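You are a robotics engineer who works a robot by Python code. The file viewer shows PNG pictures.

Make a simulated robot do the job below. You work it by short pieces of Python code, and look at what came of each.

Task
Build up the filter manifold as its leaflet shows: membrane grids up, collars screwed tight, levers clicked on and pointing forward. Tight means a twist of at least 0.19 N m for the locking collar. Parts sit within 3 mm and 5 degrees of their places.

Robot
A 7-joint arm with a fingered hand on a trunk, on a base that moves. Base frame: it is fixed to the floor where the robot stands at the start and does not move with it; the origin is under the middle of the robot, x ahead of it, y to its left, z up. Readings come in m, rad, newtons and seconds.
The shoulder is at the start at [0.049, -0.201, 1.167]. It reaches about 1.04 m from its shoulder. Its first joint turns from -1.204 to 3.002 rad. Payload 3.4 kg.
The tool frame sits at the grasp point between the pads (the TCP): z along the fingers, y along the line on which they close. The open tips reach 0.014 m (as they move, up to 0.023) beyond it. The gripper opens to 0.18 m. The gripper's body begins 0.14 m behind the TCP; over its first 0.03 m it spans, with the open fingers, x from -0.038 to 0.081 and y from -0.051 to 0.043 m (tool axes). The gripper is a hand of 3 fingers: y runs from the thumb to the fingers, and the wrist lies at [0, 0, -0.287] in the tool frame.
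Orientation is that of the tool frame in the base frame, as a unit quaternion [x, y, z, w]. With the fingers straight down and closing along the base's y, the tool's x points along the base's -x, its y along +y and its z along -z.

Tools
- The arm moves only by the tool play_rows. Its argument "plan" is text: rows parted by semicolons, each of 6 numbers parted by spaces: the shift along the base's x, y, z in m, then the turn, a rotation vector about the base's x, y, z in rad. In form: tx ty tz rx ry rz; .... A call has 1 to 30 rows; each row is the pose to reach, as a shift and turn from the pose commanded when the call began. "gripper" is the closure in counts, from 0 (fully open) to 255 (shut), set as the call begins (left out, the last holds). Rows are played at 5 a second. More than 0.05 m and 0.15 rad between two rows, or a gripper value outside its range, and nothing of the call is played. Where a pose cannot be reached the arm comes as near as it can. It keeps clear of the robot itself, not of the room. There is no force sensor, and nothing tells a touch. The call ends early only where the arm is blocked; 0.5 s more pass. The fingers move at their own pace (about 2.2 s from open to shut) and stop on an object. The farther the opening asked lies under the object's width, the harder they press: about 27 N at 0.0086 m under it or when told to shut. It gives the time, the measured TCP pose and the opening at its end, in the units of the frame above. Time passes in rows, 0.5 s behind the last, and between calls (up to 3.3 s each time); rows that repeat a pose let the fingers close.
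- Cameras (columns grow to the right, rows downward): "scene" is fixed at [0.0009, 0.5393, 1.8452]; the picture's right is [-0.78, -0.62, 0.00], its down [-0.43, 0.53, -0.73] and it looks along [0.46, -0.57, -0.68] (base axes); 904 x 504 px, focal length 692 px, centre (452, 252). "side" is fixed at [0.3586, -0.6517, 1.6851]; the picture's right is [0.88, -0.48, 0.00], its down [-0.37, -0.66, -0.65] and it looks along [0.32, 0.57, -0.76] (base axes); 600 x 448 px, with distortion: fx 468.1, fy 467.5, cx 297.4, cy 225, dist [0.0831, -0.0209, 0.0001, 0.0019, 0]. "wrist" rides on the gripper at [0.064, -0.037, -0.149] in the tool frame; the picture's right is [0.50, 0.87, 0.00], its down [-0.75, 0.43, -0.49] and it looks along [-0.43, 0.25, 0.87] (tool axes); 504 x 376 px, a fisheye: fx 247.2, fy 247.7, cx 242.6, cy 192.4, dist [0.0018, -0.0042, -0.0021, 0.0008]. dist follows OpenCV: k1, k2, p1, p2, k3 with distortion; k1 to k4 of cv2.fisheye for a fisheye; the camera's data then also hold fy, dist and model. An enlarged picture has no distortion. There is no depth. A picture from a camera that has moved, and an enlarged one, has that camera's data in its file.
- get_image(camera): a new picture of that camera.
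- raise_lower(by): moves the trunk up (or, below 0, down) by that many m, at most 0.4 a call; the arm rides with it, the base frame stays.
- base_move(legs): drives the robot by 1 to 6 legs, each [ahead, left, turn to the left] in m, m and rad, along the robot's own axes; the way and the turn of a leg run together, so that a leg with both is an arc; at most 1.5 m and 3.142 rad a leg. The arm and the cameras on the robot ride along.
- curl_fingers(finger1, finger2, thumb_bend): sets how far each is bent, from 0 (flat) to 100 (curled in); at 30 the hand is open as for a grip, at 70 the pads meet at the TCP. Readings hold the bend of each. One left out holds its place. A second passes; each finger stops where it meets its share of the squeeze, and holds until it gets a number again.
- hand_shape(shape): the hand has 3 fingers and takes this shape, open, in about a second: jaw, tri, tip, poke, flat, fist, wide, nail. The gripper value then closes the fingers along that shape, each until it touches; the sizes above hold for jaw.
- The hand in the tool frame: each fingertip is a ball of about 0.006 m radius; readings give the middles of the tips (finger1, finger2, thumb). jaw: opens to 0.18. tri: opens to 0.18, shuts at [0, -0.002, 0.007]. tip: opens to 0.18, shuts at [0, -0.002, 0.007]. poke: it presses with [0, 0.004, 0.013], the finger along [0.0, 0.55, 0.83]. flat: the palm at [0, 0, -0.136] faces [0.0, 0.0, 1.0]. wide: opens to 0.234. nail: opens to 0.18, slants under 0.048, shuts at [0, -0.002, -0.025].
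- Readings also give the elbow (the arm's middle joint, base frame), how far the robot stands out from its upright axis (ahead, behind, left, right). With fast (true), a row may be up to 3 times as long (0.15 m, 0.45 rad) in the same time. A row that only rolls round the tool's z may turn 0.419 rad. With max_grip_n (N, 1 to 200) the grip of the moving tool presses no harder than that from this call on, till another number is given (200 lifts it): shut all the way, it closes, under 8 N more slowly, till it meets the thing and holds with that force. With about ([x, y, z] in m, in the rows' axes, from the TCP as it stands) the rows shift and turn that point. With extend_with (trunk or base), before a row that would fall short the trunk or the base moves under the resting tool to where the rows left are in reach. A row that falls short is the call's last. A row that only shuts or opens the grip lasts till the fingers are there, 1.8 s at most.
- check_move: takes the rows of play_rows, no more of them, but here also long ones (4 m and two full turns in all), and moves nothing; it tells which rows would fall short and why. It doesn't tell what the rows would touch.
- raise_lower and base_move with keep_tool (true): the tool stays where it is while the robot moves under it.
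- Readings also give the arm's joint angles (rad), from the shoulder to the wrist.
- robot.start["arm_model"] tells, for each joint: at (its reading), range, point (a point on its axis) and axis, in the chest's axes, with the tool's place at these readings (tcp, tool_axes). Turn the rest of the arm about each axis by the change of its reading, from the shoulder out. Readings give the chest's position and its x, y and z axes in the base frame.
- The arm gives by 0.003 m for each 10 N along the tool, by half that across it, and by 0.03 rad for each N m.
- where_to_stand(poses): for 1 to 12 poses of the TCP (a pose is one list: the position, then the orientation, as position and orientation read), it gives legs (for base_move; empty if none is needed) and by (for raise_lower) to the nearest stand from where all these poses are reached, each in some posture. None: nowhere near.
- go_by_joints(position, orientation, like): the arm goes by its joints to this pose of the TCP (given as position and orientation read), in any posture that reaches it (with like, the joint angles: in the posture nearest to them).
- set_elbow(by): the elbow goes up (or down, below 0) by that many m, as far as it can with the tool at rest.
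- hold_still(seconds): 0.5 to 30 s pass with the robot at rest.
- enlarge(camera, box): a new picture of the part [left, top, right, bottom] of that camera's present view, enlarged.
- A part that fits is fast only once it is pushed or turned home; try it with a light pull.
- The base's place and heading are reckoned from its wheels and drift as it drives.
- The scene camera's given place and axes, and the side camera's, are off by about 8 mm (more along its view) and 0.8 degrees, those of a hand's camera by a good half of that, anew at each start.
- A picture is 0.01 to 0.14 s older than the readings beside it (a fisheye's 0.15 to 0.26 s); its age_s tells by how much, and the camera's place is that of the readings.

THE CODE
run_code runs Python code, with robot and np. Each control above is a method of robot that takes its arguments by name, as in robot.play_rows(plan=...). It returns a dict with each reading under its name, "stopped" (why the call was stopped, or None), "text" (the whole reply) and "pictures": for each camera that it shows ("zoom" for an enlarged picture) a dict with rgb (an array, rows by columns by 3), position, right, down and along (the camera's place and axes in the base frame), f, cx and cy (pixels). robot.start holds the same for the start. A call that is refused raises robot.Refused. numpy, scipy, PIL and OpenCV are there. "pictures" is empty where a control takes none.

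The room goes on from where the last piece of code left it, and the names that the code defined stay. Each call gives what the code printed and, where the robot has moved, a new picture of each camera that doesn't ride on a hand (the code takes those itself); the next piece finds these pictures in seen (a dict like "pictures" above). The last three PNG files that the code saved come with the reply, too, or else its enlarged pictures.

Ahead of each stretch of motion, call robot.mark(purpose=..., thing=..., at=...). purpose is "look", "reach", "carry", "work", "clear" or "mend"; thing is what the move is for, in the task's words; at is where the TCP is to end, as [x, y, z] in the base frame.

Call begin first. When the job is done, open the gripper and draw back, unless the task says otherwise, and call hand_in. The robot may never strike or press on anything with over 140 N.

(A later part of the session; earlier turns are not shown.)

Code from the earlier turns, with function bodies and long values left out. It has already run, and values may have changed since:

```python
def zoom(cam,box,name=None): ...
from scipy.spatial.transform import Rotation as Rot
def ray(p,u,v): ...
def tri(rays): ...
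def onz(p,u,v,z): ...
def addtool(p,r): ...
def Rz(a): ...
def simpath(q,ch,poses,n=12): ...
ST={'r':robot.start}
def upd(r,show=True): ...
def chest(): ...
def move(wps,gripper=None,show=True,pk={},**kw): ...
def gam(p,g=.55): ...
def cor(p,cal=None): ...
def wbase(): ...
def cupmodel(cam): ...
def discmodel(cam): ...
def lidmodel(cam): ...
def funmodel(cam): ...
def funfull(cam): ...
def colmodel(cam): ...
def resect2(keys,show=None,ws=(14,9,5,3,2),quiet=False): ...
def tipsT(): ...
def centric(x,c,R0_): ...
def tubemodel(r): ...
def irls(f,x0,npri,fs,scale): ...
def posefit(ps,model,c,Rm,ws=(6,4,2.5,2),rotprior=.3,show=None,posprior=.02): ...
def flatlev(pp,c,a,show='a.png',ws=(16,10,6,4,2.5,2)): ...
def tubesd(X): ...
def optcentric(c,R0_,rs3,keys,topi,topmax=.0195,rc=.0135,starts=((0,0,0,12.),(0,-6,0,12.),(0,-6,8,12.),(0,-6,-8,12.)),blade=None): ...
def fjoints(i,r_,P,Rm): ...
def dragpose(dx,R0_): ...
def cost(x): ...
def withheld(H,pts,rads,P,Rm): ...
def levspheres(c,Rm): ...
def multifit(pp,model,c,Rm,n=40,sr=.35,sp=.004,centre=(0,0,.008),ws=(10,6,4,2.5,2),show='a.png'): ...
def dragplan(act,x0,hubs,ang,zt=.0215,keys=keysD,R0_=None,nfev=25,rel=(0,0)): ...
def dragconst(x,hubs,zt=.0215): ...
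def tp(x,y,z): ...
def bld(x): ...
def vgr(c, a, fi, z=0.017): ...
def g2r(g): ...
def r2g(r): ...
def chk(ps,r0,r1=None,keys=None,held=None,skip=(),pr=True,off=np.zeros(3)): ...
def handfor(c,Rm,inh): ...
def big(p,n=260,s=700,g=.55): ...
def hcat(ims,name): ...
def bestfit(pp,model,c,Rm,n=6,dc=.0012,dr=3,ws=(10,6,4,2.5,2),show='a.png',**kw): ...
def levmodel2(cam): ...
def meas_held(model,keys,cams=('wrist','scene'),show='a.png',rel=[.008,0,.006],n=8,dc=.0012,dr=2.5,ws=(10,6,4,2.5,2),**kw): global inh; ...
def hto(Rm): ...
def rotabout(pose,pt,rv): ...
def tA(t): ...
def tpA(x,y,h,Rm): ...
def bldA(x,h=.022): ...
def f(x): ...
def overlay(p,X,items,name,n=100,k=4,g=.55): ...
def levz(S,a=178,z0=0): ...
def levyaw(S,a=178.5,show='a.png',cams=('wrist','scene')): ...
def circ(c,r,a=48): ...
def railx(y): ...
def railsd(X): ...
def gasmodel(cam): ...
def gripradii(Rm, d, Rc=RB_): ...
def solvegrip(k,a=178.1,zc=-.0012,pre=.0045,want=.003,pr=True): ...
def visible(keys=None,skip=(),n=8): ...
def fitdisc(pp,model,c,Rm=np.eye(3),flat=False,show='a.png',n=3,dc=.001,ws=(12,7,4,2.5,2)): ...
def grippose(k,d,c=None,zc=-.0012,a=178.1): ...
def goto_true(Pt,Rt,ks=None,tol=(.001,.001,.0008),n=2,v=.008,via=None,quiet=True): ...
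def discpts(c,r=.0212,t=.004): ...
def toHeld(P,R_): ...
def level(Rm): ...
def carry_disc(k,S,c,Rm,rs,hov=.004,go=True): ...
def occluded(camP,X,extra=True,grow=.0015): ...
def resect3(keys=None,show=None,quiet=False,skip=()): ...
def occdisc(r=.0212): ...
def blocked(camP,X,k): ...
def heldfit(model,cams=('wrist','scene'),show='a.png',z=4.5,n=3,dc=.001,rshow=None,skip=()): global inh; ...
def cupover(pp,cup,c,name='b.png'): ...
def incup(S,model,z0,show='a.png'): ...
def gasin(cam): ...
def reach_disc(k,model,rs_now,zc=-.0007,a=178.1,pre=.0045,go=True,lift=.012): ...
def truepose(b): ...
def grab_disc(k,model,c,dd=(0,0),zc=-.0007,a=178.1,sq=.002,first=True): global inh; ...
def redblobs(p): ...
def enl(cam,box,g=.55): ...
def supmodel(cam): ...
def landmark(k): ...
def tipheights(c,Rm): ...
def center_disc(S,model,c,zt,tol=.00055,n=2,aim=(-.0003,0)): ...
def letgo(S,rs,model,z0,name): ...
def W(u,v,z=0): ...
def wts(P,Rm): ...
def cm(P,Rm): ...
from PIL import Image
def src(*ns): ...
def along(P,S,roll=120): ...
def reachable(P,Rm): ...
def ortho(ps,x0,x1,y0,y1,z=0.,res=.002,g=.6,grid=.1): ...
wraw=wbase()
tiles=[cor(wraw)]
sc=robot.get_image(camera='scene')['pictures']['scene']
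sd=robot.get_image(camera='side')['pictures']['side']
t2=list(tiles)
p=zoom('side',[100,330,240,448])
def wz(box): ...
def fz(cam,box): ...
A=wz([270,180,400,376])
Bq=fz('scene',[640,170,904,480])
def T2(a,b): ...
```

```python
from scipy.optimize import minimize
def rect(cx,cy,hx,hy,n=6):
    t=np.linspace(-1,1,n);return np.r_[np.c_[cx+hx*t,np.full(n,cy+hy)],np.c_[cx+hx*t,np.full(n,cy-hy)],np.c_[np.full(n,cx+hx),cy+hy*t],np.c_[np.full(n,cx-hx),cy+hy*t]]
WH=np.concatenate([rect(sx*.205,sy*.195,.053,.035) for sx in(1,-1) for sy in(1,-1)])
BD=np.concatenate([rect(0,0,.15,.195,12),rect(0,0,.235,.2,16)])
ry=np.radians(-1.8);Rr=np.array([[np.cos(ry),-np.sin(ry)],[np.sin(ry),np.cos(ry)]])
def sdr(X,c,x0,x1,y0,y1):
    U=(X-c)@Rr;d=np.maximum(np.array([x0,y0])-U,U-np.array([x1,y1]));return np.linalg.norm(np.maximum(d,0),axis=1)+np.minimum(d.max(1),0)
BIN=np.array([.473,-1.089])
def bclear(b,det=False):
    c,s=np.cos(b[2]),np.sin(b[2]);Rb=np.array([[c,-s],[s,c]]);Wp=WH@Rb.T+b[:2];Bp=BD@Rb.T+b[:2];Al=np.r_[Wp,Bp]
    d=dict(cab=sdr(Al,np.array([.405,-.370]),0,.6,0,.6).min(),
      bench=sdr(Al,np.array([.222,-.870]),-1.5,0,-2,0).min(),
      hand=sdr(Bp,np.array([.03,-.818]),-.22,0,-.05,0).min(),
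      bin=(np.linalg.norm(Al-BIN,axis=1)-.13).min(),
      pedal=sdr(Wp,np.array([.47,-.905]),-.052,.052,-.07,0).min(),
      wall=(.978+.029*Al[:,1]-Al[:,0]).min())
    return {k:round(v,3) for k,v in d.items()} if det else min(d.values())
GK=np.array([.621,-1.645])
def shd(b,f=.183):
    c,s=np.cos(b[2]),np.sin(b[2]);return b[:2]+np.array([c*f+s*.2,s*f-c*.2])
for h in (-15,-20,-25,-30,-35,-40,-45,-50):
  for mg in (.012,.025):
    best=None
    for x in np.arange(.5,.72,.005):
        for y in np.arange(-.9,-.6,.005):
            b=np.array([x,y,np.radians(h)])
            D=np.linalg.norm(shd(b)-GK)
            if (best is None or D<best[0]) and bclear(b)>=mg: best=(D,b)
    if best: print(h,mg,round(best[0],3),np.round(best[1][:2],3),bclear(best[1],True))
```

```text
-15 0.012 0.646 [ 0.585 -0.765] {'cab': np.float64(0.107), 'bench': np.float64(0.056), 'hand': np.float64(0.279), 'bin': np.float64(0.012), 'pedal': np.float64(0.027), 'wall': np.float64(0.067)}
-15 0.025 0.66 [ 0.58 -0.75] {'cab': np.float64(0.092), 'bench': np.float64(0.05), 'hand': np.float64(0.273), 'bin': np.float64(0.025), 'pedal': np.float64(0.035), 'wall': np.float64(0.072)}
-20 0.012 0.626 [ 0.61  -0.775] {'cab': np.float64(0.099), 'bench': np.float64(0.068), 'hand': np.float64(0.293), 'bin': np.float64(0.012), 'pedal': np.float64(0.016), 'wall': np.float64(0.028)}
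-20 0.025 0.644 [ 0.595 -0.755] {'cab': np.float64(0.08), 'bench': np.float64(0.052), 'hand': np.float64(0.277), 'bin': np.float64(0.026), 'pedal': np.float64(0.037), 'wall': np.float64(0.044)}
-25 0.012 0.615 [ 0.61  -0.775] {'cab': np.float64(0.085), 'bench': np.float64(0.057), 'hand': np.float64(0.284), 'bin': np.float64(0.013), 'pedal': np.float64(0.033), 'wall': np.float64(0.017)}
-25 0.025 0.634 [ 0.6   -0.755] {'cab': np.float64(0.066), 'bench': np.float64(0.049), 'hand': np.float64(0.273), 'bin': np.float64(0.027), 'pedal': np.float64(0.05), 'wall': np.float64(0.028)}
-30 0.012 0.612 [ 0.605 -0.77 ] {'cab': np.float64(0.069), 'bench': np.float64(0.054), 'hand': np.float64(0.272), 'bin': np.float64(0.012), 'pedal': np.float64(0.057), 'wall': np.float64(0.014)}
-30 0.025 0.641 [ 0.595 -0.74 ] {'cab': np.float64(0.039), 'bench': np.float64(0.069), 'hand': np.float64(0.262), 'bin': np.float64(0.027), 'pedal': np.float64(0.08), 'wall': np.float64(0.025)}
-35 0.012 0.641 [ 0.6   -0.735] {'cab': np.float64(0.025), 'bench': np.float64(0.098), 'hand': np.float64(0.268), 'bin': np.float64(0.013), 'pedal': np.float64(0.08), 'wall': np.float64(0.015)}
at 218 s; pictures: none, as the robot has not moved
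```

```python
def twist(b,leg,s=1.):
    a,l,t=np.array(leg)*s
    if abs(t)<1e-9: d=np.array([a,l])
    else: d=np.array([np.sin(t)*a-(1-np.cos(t))*l,(1-np.cos(t))*a+np.sin(t)*l])/t
    c,sn=np.cos(b[2]),np.sin(b[2]);return np.array([b[0]+c*d[0]-sn*d[1],b[1]+sn*d[0]+c*d[1],b[2]+t])
def legto(b,e):
    t=e[2]-b[2];c,s=np.cos(b[2]),np.sin(b[2]);d=np.array([[c,s],[-s,c]])@(e[:2]-b[:2])
    if abs(t)>1e-9: d=np.linalg.solve(np.array([[np.sin(t),-(1-np.cos(t))],[1-np.cos(t),np.sin(t)]])/t,d)
    return np.r_[d,t]
def pathclear(ps,n=14):
    return [np.array([bclear(twist(a,legto(a,e),s)) for s in np.linspace(0,1,n)]) for a,e in zip(ps[:-1],ps[1:])]
b0=np.array([.1246,-.0561,.003])
for x in np.arange(.0,.62,.05):
    best=max(((bclear(np.array([x,y,np.radians(h)])),y,h) for y in np.arange(-.76,-.4,.005) for h in range(-35,10,2)))
    print(round(x,2),np.round(best,3))
```

```text
0.0 [ 0.172 -0.41   7.   ]
0.05 [ 0.128 -0.45   9.   ]
0.1 [ 0.079 -0.445  9.   ]
0.15 [  0.039  -0.595 -11.   ]
0.2 [  0.049  -0.59  -19.   ]
0.25 [  0.051  -0.57  -29.   ]
0.3 [ 0.032 -0.615 -7.   ]
0.35 [ 0.034 -0.62  -7.   ]
0.4 [  0.037  -0.61  -11.   ]
0.45 [ 0.044 -0.625 -9.   ]
0.5 [ 0.04 -0.68  7.  ]
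0.55 [ 0.046 -0.66  -5.   ]
0.6 [  0.042  -0.715 -19.   ]
at 218 s; pictures: none, as the robot has not moved
```

```python
ps=[b0,np.array([.075,-.54,.003]),np.array([.15,-.595,np.radians(-9)])]
print([np.round(c,3) for c in pathclear(ps)])
legs=[legto(a,e) for a,e in zip(ps[:-1],ps[1:])];print(np.round(legs,3))
MAP0=dict(tiles=tiles,sc=sc,sd=sd)
robot.mark(purpose='mend',thing='gasket on the floor',at=[0.61,-1.12,1.0])
def drive(legs,keep=False):
    r=robot.base_move(legs=[[round(float(v),4) for v in l] for l in legs],**({'keep_tool':True} if keep else {}))
    ST.pop('cP',None);upd(r);ST['cP'],ST['cR']=ST['P'].copy(),ST['R'].copy()
    print(r['robot x, y, heading'],r['stands out'],r['elbow'],r['trunk travel left (down, up)'],r['chest position'])
    extra=[l for l in r['text'].split('\n') if not l.split(':')[0] in r]
    if extra: print(extra)
    return r
r=drive(legs)
```

```text
[array([0.024, 0.027, 0.03 , 0.033, 0.037, 0.051, 0.054, 0.056, 0.059, 0.062, 0.064, 0.067, 0.07 , 0.071]), array([0.071, 0.064, 0.056, 0.047, 0.039, 0.03 , 0.021, 0.013, 0.004, 0.006, 0.013, 0.019, 0.027, 0.032])]
[[-0.051 -0.484  0.   ]
 [ 0.079 -0.049 -0.16 ]]
t 222.7 stop None P [ 0.6077 -1.1152  0.999 ] open 0.0258 bend [62.0, 54.0, 63.0] q [2.2, 1.21, -1.92, 1.45, -1.42, 1.73, -0.79]
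[0.1459, -0.5918, -0.152] [0.636, 0.283, 0.261, 0.628] [0.2576, -1.1646, 1.2298] [-0.267, 0.275] [0.1784, -0.6043, 1.1604]
at 223 s; pictures: scene, side
```

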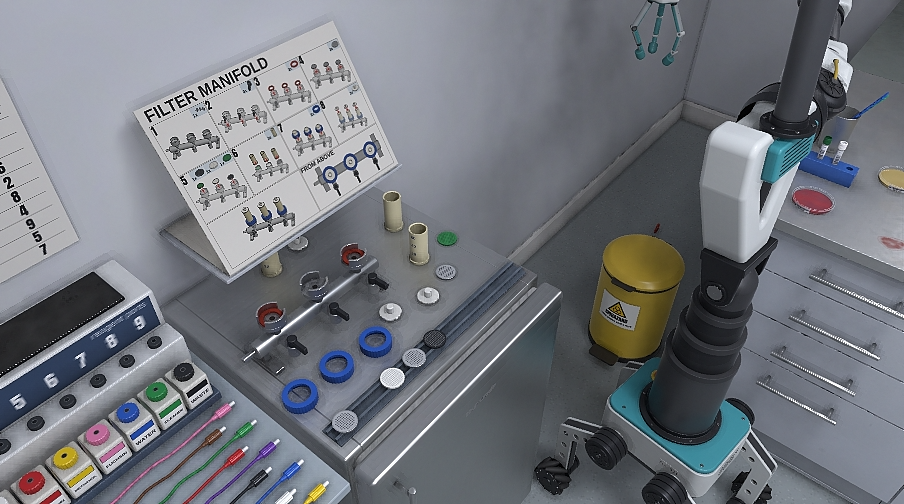

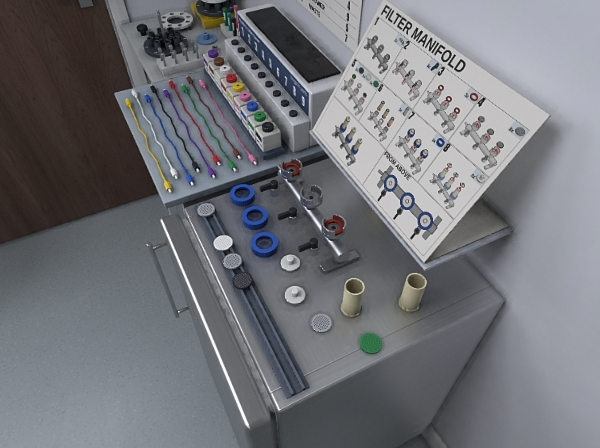

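```python
Sb=fz('scene',[520,330,830,504])
Image.fromarray(gam(Sb,.6)).resize((1808,1008),Image.LANCZOS).save('/tmp/a.png')
wraw=wbase();Image.fromarray(gam(wraw,.7)).resize((1008,752),Image.LANCZOS).save('/tmp/b.png')
```

```text
at 223 s; pictures: a.png, b.png
```

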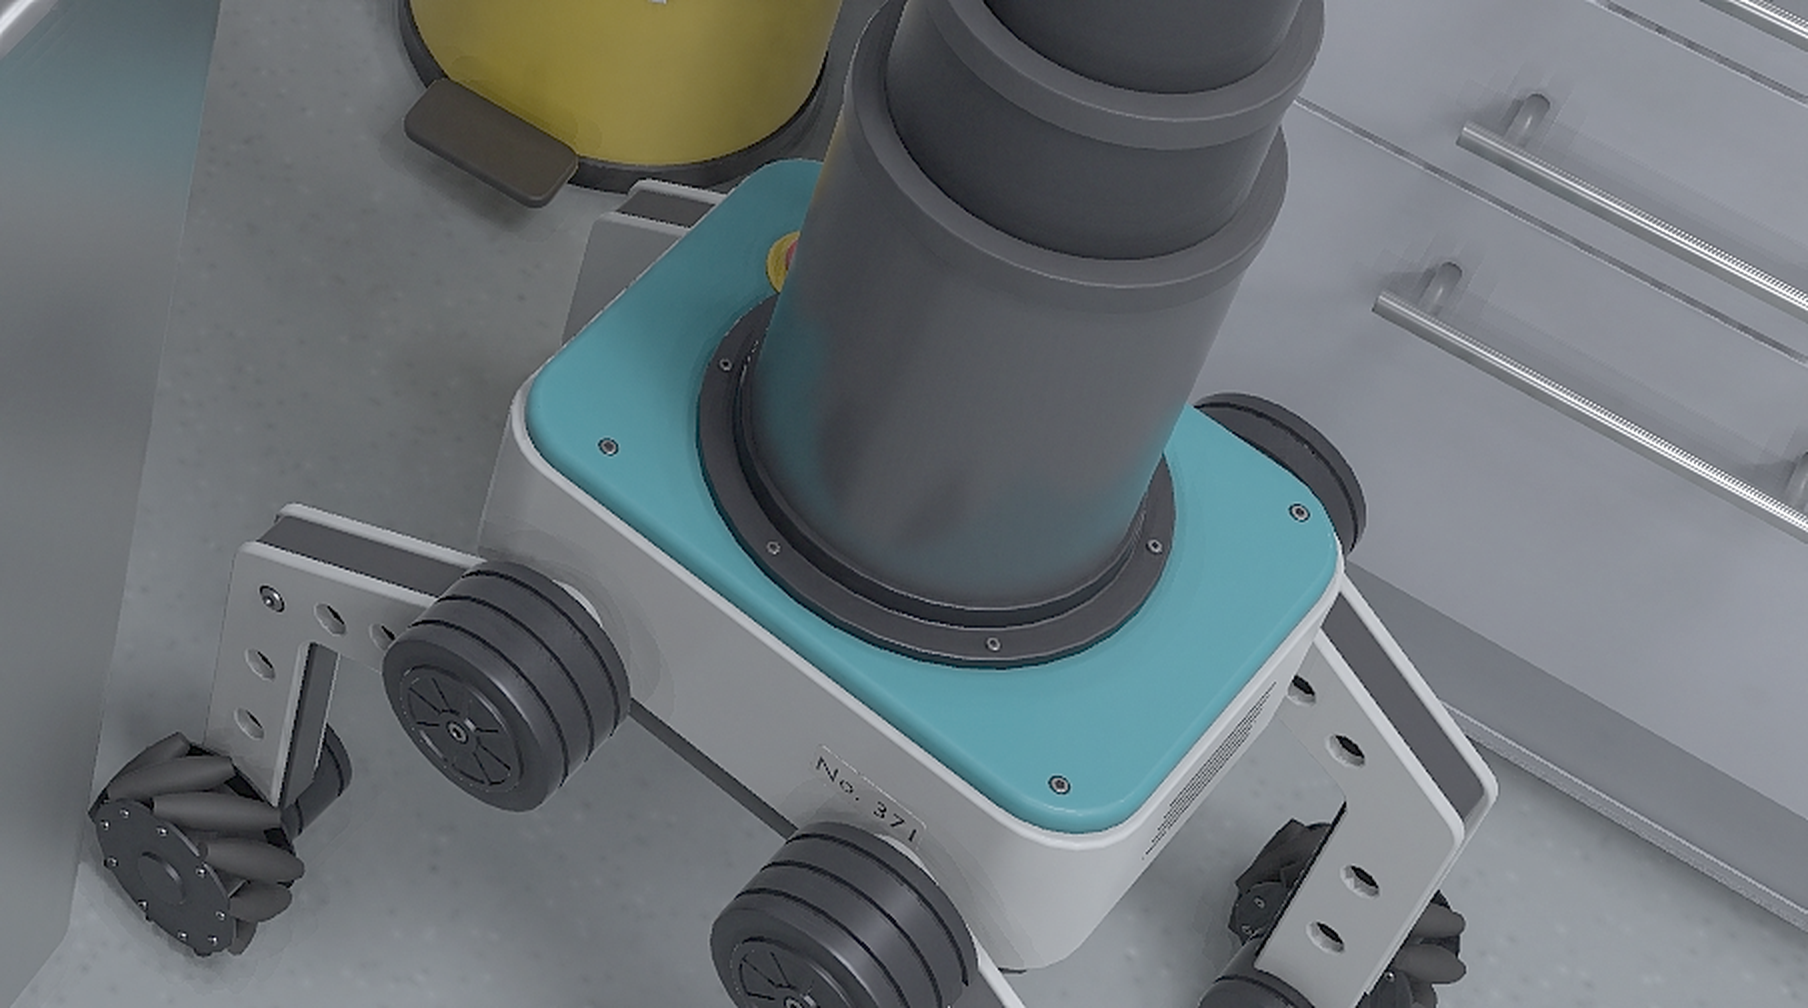

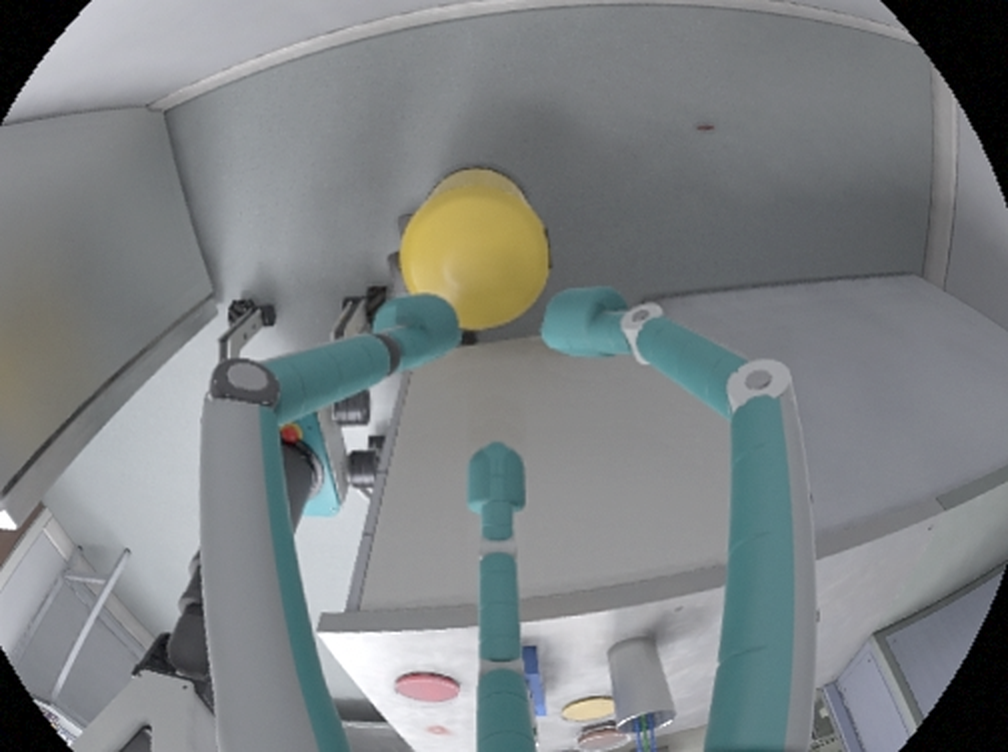

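```python
bo=np.array(ST['r']['robot x, y, heading'])
def tob(X,b=None):
    b=bo if b is None else b
    return np.round(Rz(-np.degrees(b[2]))@(np.array(X)-[b[0],b[1],0]),3)
for z in (.36,.38,.40,.42):
    print(z,[tob(onz(Sb,u/2,v/2,z)) for u,v in ((608,446),(1059,785),(1298,511))])
print('hub',tob(onz(Sb,160/2,875/2,.05)))
for z in (.26,.28,.30,.32): print('hip',z,[tob(onz(Sb,u/2,v/2,z)) for u,v in ((457,734),(793,1003))])
for z in (.16,.19,.22,.25): print('knee',z,[tob(onz(Sb,u/2,v/2,z)) for u,v in ((243,545),(286,506),(600,218),(640,183),(1462,828),(1497,785))])
Wb=wz([100,120,220,270])
Image.fromarray(gam(Wb,.6)).resize((1008,1008),Image.LANCZOS).save('/tmp/b.png')
tl=[cor(wraw)]+[wz(b) for b in ([60,30,186,156],[160,20,286,146],[100,100,226,226],[280,0,406,126])]
Image.fromarray(ortho(tl,.1,1.05,-1.8,-.25,res=.001)).save('/tmp/ortho.png')
```

```text
0.36 [array([0.113, 0.061, 0.36 ]), array([-0.112,  0.063,  0.36 ]), array([-0.113, -0.128,  0.36 ])]
0.38 [array([0.107, 0.075, 0.38 ]), array([-0.115,  0.076,  0.38 ]), array([-0.116, -0.112,  0.38 ])]
0.4 [array([0.102, 0.089, 0.4  ]), array([-0.118,  0.09 ,  0.4  ]), array([-0.119, -0.096,  0.4  ])]
0.42 [array([0.096, 0.103, 0.42 ]), array([-0.12 ,  0.104,  0.42 ]), array([-0.121, -0.079,  0.42 ])]
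hub [0.206 0.208 0.05 ]
hip 0.26 [array([0.098, 0.164, 0.26 ]), array([-0.076,  0.163,  0.26 ])]
hip 0.28 [array([0.093, 0.176, 0.28 ]), array([-0.079,  0.175,  0.28 ])]
hip 0.3 [array([0.088, 0.188, 0.3  ]), array([-0.082,  0.187,  0.3  ])]
hip 0.32 [array([0.083, 0.199, 0.32 ]), array([-0.085,  0.198,  0.32 ])]
knee 0.16 [array([0.26 , 0.099, 0.16 ]), array([0.259, 0.067, 0.16 ]), array([ 0.258, -0.191,  0.16 ]), array([ 0.257, -0.225,  0.16 ]), array([-0.225, -0.191,  0.16 ]), array([-0.226, -0.223,  0.16 ])]
knee 0.19 [array([0.249, 0.117, 0.19 ]), array([0.249, 0.085, 0.19 ]), array([ 0.248, -0.168,  0.19 ]), array([ 0.247, -0.201,  0.19 ]), array([-0.227, -0.168,  0.19 ]), array([-0.228, -0.2  ,  0.19 ])]
knee 0.22 [array([0.239, 0.134, 0.22 ]), array([0.239, 0.103, 0.22 ]), array([ 0.238, -0.145,  0.22 ]), array([ 0.237, -0.178,  0.22 ]), array([-0.229, -0.146,  0.22 ]), array([-0.229, -0.177,  0.22 ])]
knee 0.25 [array([0.229, 0.152, 0.25 ]), array([0.229, 0.121, 0.25 ]), array([ 0.227, -0.122,  0.25 ]), array([ 0.227, -0.155,  0.25 ]), array([-0.23 , -0.123,  0.25 ]), array([-0.231, -0.153,  0.25 ])]
at 223 s; pictures: b.png, ortho.png
```

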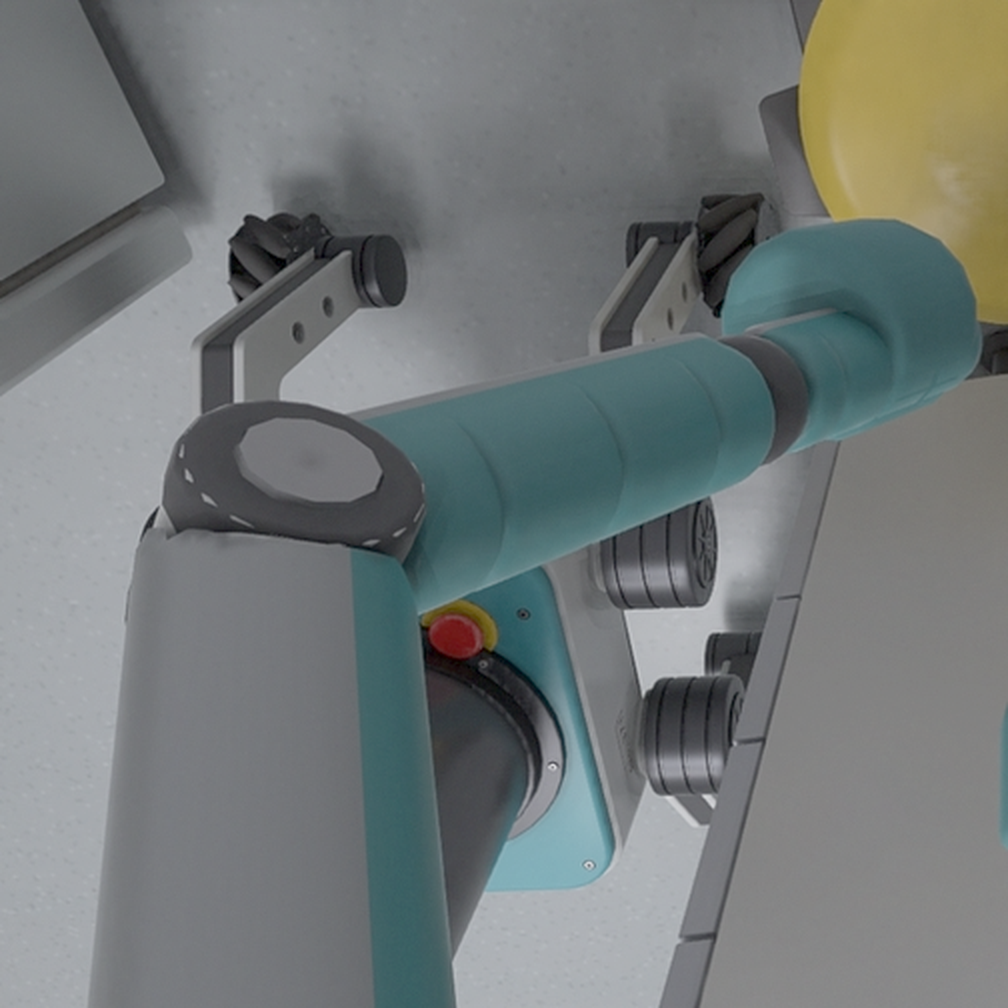

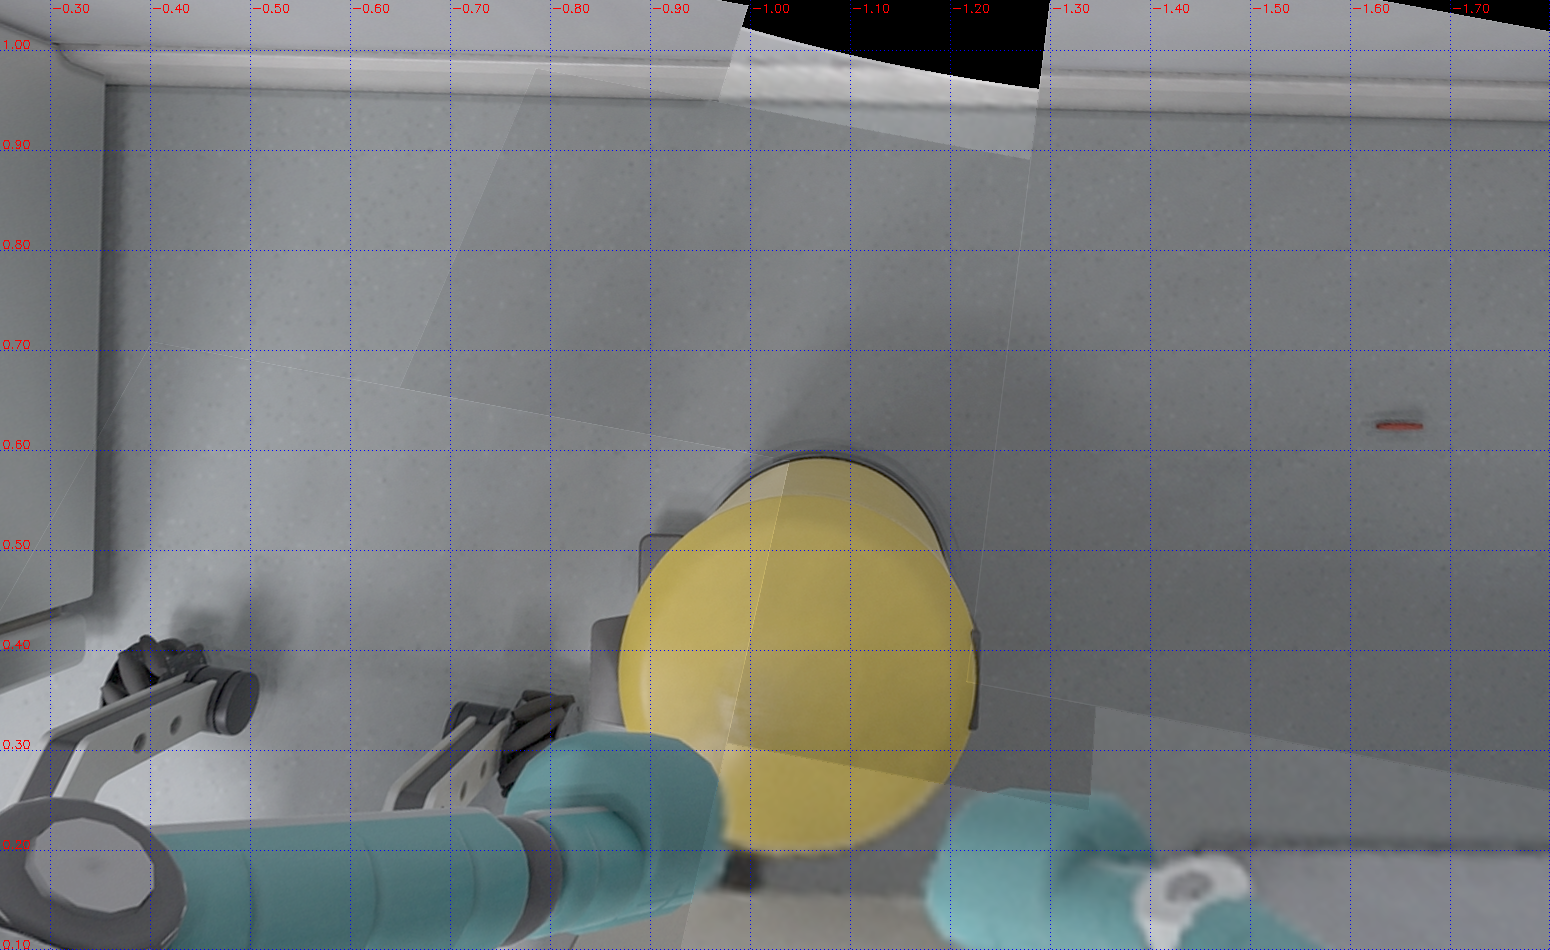

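```python
WH=np.concatenate([rect(sx*.205,sy*.191,.052,.031) for sx in(1,-1) for sy in(1,-1)])
BD=np.concatenate([rect(0,0,.148,.118,12)]+[rect(sx*.085,sy*.155,.046,.039) for sx in(1,-1) for sy in(1,-1)]+[rect(sx*.16,sy*.137,.075,.018) for sx in(1,-1) for sy in(1,-1)])
OB=dict(cab=np.array([.405,-.355]),bench=np.array([.222,-.862]),hand=np.array([.03,-.81]),bin=np.array([.470,-1.080]),pedal=np.array([.468,-.903]),wall=.976)
def bclear(b,det=False):
    c,s=np.cos(b[2]),np.sin(b[2]);Rb=np.array([[c,-s],[s,c]]);Wp=WH@Rb.T+b[:2];Bp=BD@Rb.T+b[:2];Al=np.r_[Wp,Bp]
    d=dict(cab=sdr(Al,OB['cab'],0,.6,0,.6).min(),
      bench=min(sdr(Bp,OB['bench'],-1.5,0,-2,0).min(),sdr(Wp,OB['bench'],-1.5,0,-2,-.0).min()+.01),
      hand=sdr(Bp,OB['hand'],-.22,0,-.05,0).min(),
      bin=(np.linalg.norm(Al-OB['bin'],axis=1)-.126).min(),
      pedal=sdr(Wp,OB['pedal'],-.052,.052,-.07,0).min(),
      wall=(OB['wall']+.0257*Wp[:,1]-Wp[:,0]).min())
    return {k:round(float(v),3) for k,v in d.items()} if det else min(d.values())
GK=np.array([.624,-1.645])
print(bclear(bo,True))
for h in (-15,-20,-25,-28,-31,-34,-37,-40):
  for mg in (.008,.02):
    best=None
    for x in np.arange(.52,.68,.003):
        for y in np.arange(-.85,-.68,.003):
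            b=np.array([x,y,np.radians(h)])
            D=np.linalg.norm(shd(b)-GK)
            if (best is None or D<best[0]) and bclear(b)>=mg: best=(D,b)
    if best: print(h,mg,round(best[0],3),np.round(best[1][:2],3),bclear(best[1],True))
for x in np.arange(.15,.62,.05):
    best=max(((bclear(np.array([x,y,np.radians(h)])),y,h) for y in np.arange(-.76,-.5,.005) for h in range(-31,10,2)))
    print(round(x,2),np.round(best,3))
```

```text
{'cab': 0.052, 'bench': 0.06, 'hand': 0.04, 'bin': 0.126, 'pedal': 0.071, 'wall': 0.532}
-15 0.008 0.639 [ 0.589 -0.772] {'cab': 0.136, 'bench': 0.073, 'hand': 0.293, 'bin': 0.008, 'pedal': 0.02, 'wall': 0.065}
-15 0.02 0.651 [ 0.589 -0.76 ] {'cab': 0.124, 'bench': 0.073, 'hand': 0.293, 'bin': 0.02, 'pedal': 0.023, 'wall': 0.066}
-20 0.008 0.62 [ 0.607 -0.781] {'cab': 0.128, 'bench': 0.079, 'hand': 0.304, 'bin': 0.008, 'pedal': 0.016, 'wall': 0.035}
-20 0.02 0.633 [ 0.592 -0.766] {'cab': 0.114, 'bench': 0.063, 'hand': 0.289, 'bin': 0.02, 'pedal': 0.034, 'wall': 0.05}
-25 0.008 0.601 [ 0.619 -0.79 ] {'cab': 0.123, 'bench': 0.081, 'hand': 0.311, 'bin': 0.008, 'pedal': 0.016, 'wall': 0.012}
-25 0.02 0.615 [ 0.61  -0.775] {'cab': 0.108, 'bench': 0.071, 'hand': 0.302, 'bin': 0.02, 'pedal': 0.031, 'wall': 0.022}
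-28 0.008 0.595 [ 0.616 -0.79 ] {'cab': 0.115, 'bench': 0.073, 'hand': 0.306, 'bin': 0.008, 'pedal': 0.029, 'wall': 0.01}
-28 0.02 0.618 [ 0.604 -0.766] {'cab': 0.092, 'bench': 0.065, 'hand': 0.294, 'bin': 0.02, 'pedal': 0.051, 'wall': 0.023}
-31 0.008 0.6 [ 0.61  -0.781] {'cab': 0.1, 'bench': 0.068, 'hand': 0.299, 'bin': 0.008, 'pedal': 0.049, 'wall': 0.013}
-31 0.02 0.62 [ 0.598 -0.76 ] {'cab': 0.08, 'bench': 0.07, 'hand': 0.289, 'bin': 0.02, 'pedal': 0.07, 'wall': 0.025}
-34 0.008 0.599 [ 0.61  -0.778] {'cab': 0.092, 'bench': 0.077, 'hand': 0.301, 'bin': 0.009, 'pedal': 0.061, 'wall': 0.01}
-34 0.02 0.632 [ 0.598 -0.745] {'cab': 0.059, 'bench': 0.096, 'hand': 0.294, 'bin': 0.02, 'pedal': 0.09, 'wall': 0.023}
-37 0.008 0.609 [ 0.61  -0.766] {'cab': 0.075, 'bench': 0.098, 'hand': 0.305, 'bin': 0.01, 'pedal': 0.08, 'wall': 0.008}
-37 0.02 0.654 [ 0.598 -0.721] {'cab': 0.03, 'bench': 0.127, 'hand': 0.306, 'bin': 0.021, 'pedal': 0.071, 'wall': 0.021}
-40 0.008 0.638 [ 0.607 -0.736] {'cab': 0.041, 'bench': 0.132, 'hand': 0.316, 'bin': 0.009, 'pedal': 0.07, 'wall': 0.011}
0.15 [  0.052  -0.545 -23.   ]
0.2 [  0.061  -0.53  -31.   ]
0.25 [  0.061  -0.56  -31.   ]
0.3 [ 0.046 -0.615 -5.   ]
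0.35 [ 0.049 -0.61  -7.   ]
0.4 [ 0.051 -0.61  -9.   ]
0.45 [ 0.061 -0.62  -9.   ]
0.5 [  0.052  -0.67  -17.   ]
0.55 [ 0.058 -0.655 -7.   ]
0.6 [ 0.049 -0.645 -5.   ]
at 223 s; pictures: none, as the robot has not moved
```

```python
ps=[bo,np.array([.34,-.611,np.radians(-7.5)])]
pc=pathclear(ps);print(np.round(pc[0],3))
assert min(c.min() for c in pc)>.03
r=drive([legto(a,e) for a,e in zip(ps[:-1],ps[1:])])
def brel(a,l,z):
    b=ST['r']['robot x, y, heading'];return np.array([b[0],b[1],0])+Rz(np.degrees(b[2]))@np.array([a,l,z])
hd=np.degrees(r['robot x, y, heading'][2])
P=brel(.24,-.66,1.0);Rm=vgr([0,0],150+hd,1)[1]
print(P);q=simpath(np.array(r['joint angles']),chest(),[('a',P,Rm)]);print(cm(P,Rm)[:200])
```

```text
[0.04  0.04  0.04  0.041 0.043 0.046 0.045 0.045 0.044 0.043 0.043 0.045 0.045 0.046]
t 224.6 stop None P [ 0.8149 -1.126   0.9974] open 0.0258 bend [62.0, 54.0, 63.0] q [2.2, 1.21, -1.92, 1.45, -1.42, 1.73, -0.79]
[0.3406, -0.6144, -0.13] [0.636, 0.278, 0.261, 0.627] [0.4667, -1.1849, 1.233] [-0.267, 0.275] [0.3778, -0.6238, 1.1604]
[ 0.493  -1.2999  1.    ]
   a [ 1.89  1.99 -1.33  1.61 -1.65  2.01 -0.93] 0.001 [ 0.2  -1.16  1.14]
every row is in reach
at 225 s; pictures: scene, side
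```

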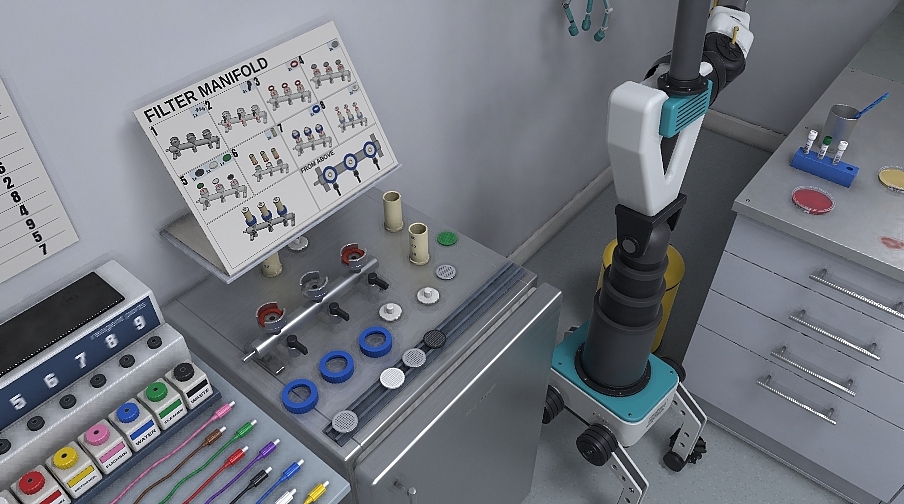

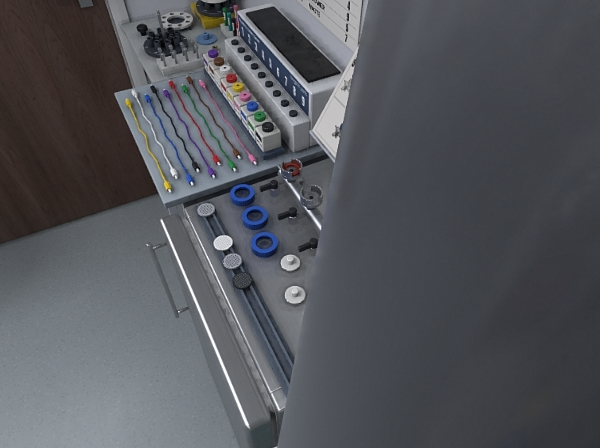

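```python
def tilted(Rv,head,tilt):
    # tilt a vertical orientation so that the wrist leans toward azimuth head
    ax=np.array([-np.sin(np.radians(head)),np.cos(np.radians(head)),0]);return Rot.from_rotvec(ax*np.radians(tilt)).as_matrix()@Rv
for a,l,z,t in ((.37,-.74,.93,15),(.38,-.78,.90,20),(.40,-.76,.88,15)):
    P=brel(a,l,z);Rm=tilted(vgr([0,0],150+hd,1)[1],120+hd,t)
    print(P,Rm[:,2]);q=simpath(np.array(r['joint angles']),chest(),[('a',P,Rm)])
```

```text
[ 0.6115 -1.3961  0.93  ] [ 0.0993 -0.239  -0.9659]
   a [ 2.29  1.83 -1.83  1.46 -1.93  1.68 -0.94] 0.0 [ 0.27 -1.19  1.11]
[ 0.6163 -1.4371  0.9   ] [ 0.1312 -0.3159 -0.9397]
   a [ 2.26  1.84 -1.88  1.41 -1.96  1.51 -0.97] 0.0 [ 0.26 -1.19  1.11]
[ 0.6387 -1.4198  0.88  ] [ 0.0993 -0.239  -0.9659]
   a [ 2.22  1.76 -1.95  1.33 -1.85  1.48 -0.94] 0.0 [ 0.29 -1.2   1.13]
at 225 s; pictures: none, as the robot has not moved
```

```python
robot.mark(purpose='mend',thing='gasket on the floor',at=[float(v) for v in P])
r=move([(P,Rm)],v=.045,w=.13);print(r['elbow'],r['stands out'])
bo=np.array(r['robot x, y, heading'])
wraw=wbase();Image.fromarray(gam(wraw,.7)).resize((1008,752),Image.LANCZOS).save('/tmp/b.png')
tl=[cor(wraw)]+[wz(b) for b in ([60,130,186,256],[160,120,286,246],[100,220,226,346],[200,20,326,146])]
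Image.fromarray(ortho(tl,.1,1.05,-1.8,-.25,res=.001)).save('/tmp/ortho.png')
ps=[bo,np.array([.47,-.64,np.radians(-13)]),np.array([.585,-.735,np.radians(-27)])]
print([np.round(c,3) for c in pathclear(ps)])
```

```text
t 228.3 stop None P [ 0.6381 -1.4197  0.8823] open 0.0258 bend [62.0, 54.0, 63.0] q [2.14, 1.75, -1.87, 1.36, -1.85, 1.5, -0.92] | err mm [-0.6  0.1  2.3] deg [ 0.06  0.16 -0.2 ]
[0.2866, -1.1955, 1.1304] [0.465, 0.279, 0.261, 0.817]
[array([0.042, 0.041, 0.039, 0.037, 0.037, 0.034, 0.034, 0.032, 0.03 , 0.031, 0.034, 0.039, 0.045, 0.048]), array([0.048, 0.043, 0.044, 0.044, 0.045, 0.045, 0.045, 0.044, 0.043, 0.044, 0.049, 0.047, 0.045, 0.04 ])]
at 228 s; pictures: scene, side, b.png, ortho.png
```

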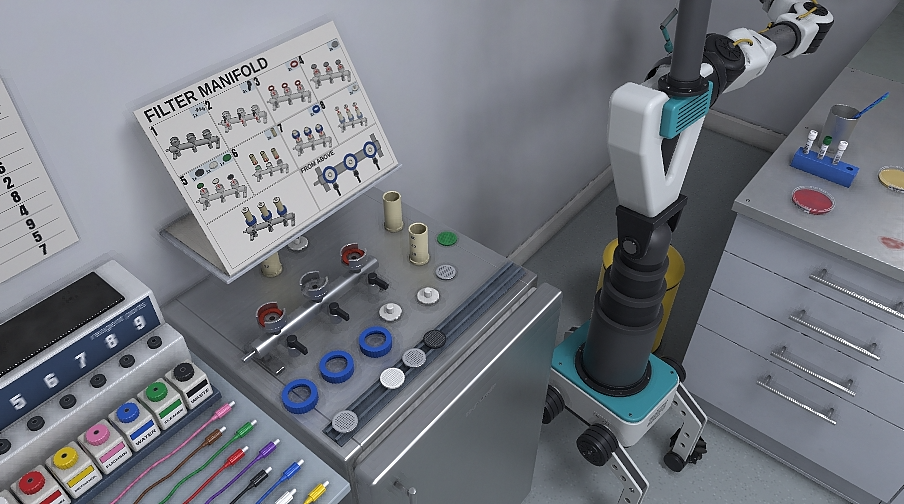

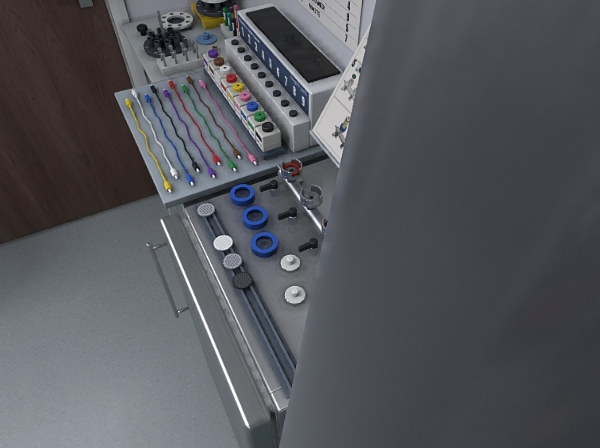

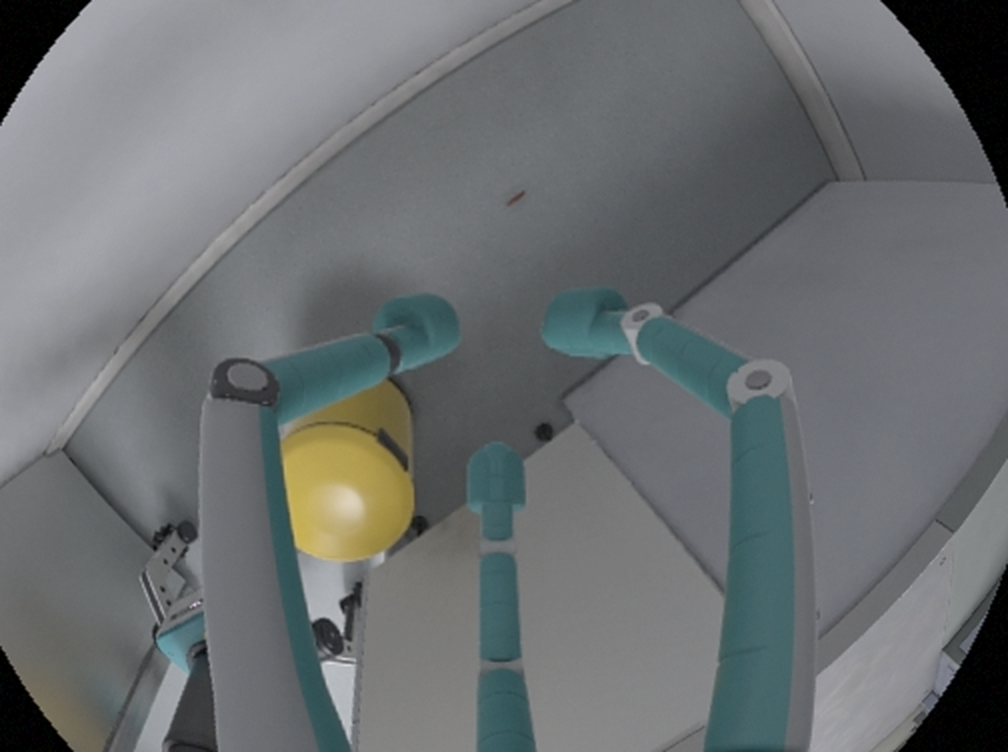

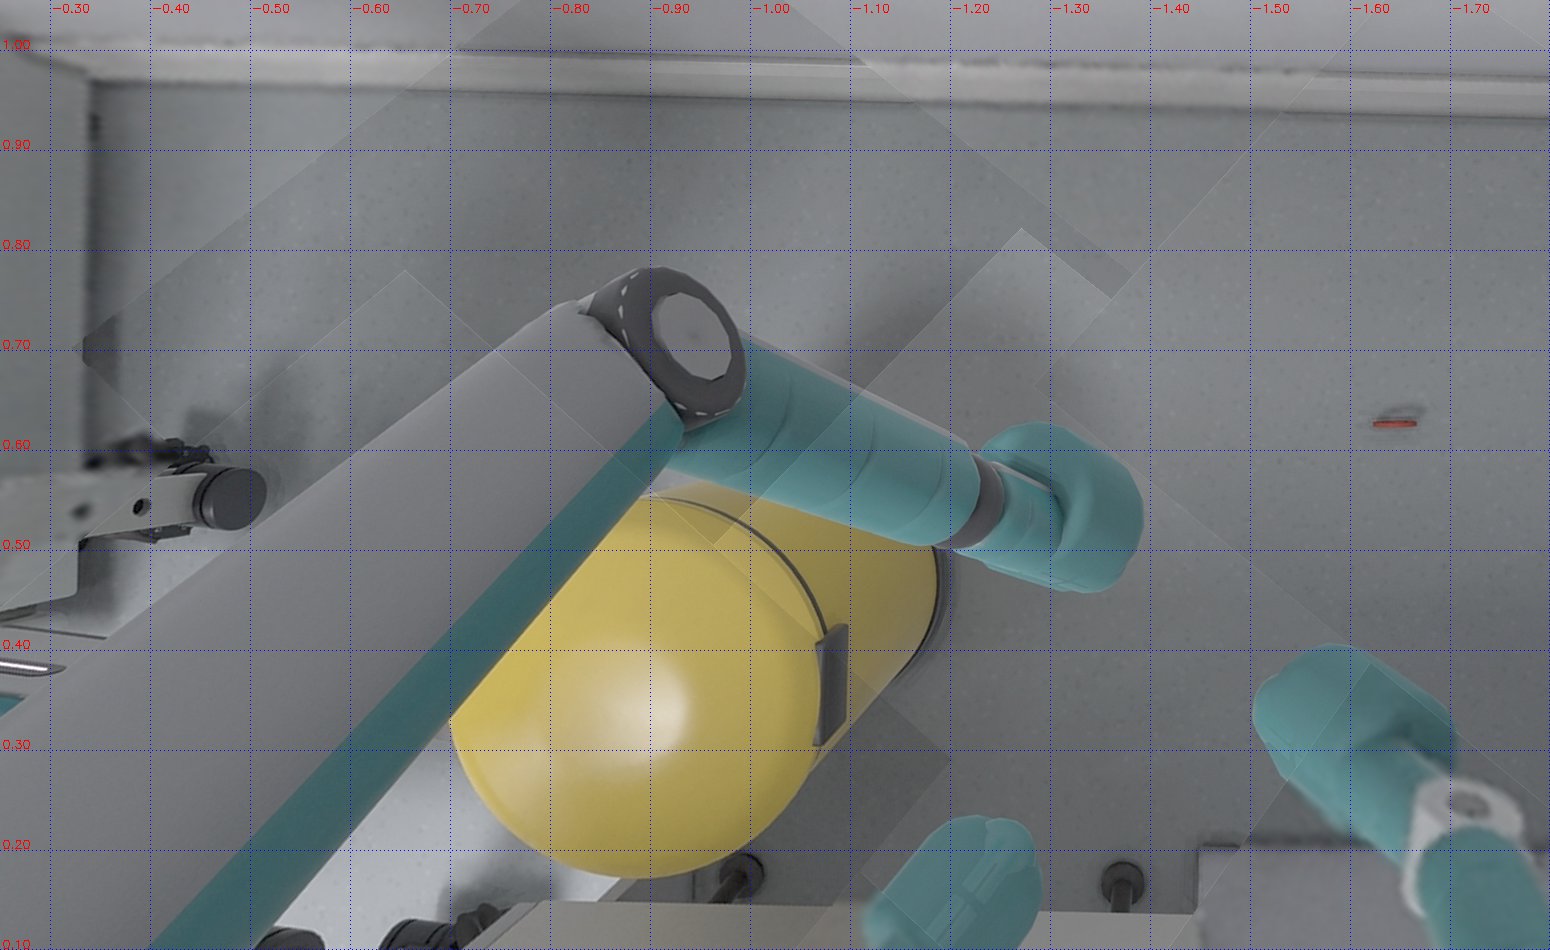

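```python
OB.update(bin=np.array([.472,-1.075]),pedal=np.array([.47,-.898]),cab=np.array([.405,-.35]),wall=.978)
GK=np.array([.626,-1.641])
ps=[bo,np.array([.47,-.635,np.radians(-12)]),np.array([.595,-.745,np.radians(-28)])]
pc=pathclear(ps);print([np.round(c,3) for c in pc])
assert min(c.min() for c in pc)>.025
robot.mark(purpose='mend',thing='gasket on the floor',at=[0.59,-1.6,0.88])
r=drive([legto(a,e) for a,e in zip(ps[:-1],ps[1:])])
bo=np.array(r['robot x, y, heading']);print(bclear(bo,True),np.linalg.norm(shd(bo)-GK))
wraw=wbase();Image.fromarray(gam(wraw,.7)).resize((1008,752),Image.LANCZOS).save('/tmp/b.png')
tl=[cor(wraw)]+[wz(b) for b in ([30,130,156,256],[130,180,256,306],[60,220,186,346],[180,80,306,206])]
Image.fromarray(ortho(tl,.1,1.05,-1.8,-.25,res=.001)).save('/tmp/ortho.png')
```

```text
[array([0.037, 0.036, 0.035, 0.034, 0.034, 0.032, 0.032, 0.03 , 0.029, 0.031, 0.035, 0.04 , 0.047, 0.053]), array([0.053, 0.047, 0.047, 0.048, 0.048, 0.049, 0.049, 0.049, 0.048, 0.049, 0.046, 0.041, 0.035, 0.029])]
t 231.2 stop None P [ 0.5968 -1.6023  0.8822] open 0.0258 bend [62.0, 54.0, 63.0] q [2.14, 1.75, -1.87, 1.36, -1.85, 1.5, -0.92]
[0.5935, -0.74, -0.484] [0.465, 0.29, 0.267, 0.816] [0.3423, -1.27, 1.1281] [-0.264, 0.278] [0.6218, -0.7664, 1.1585]
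{'cab': 0.072, 'bench': 0.071, 'hand': 0.286, 'bin': 0.033, 'pedal': 0.07, 'wall': 0.037} 0.6398547796476802
at 231 s; pictures: scene, side, b.png, ortho.png
```

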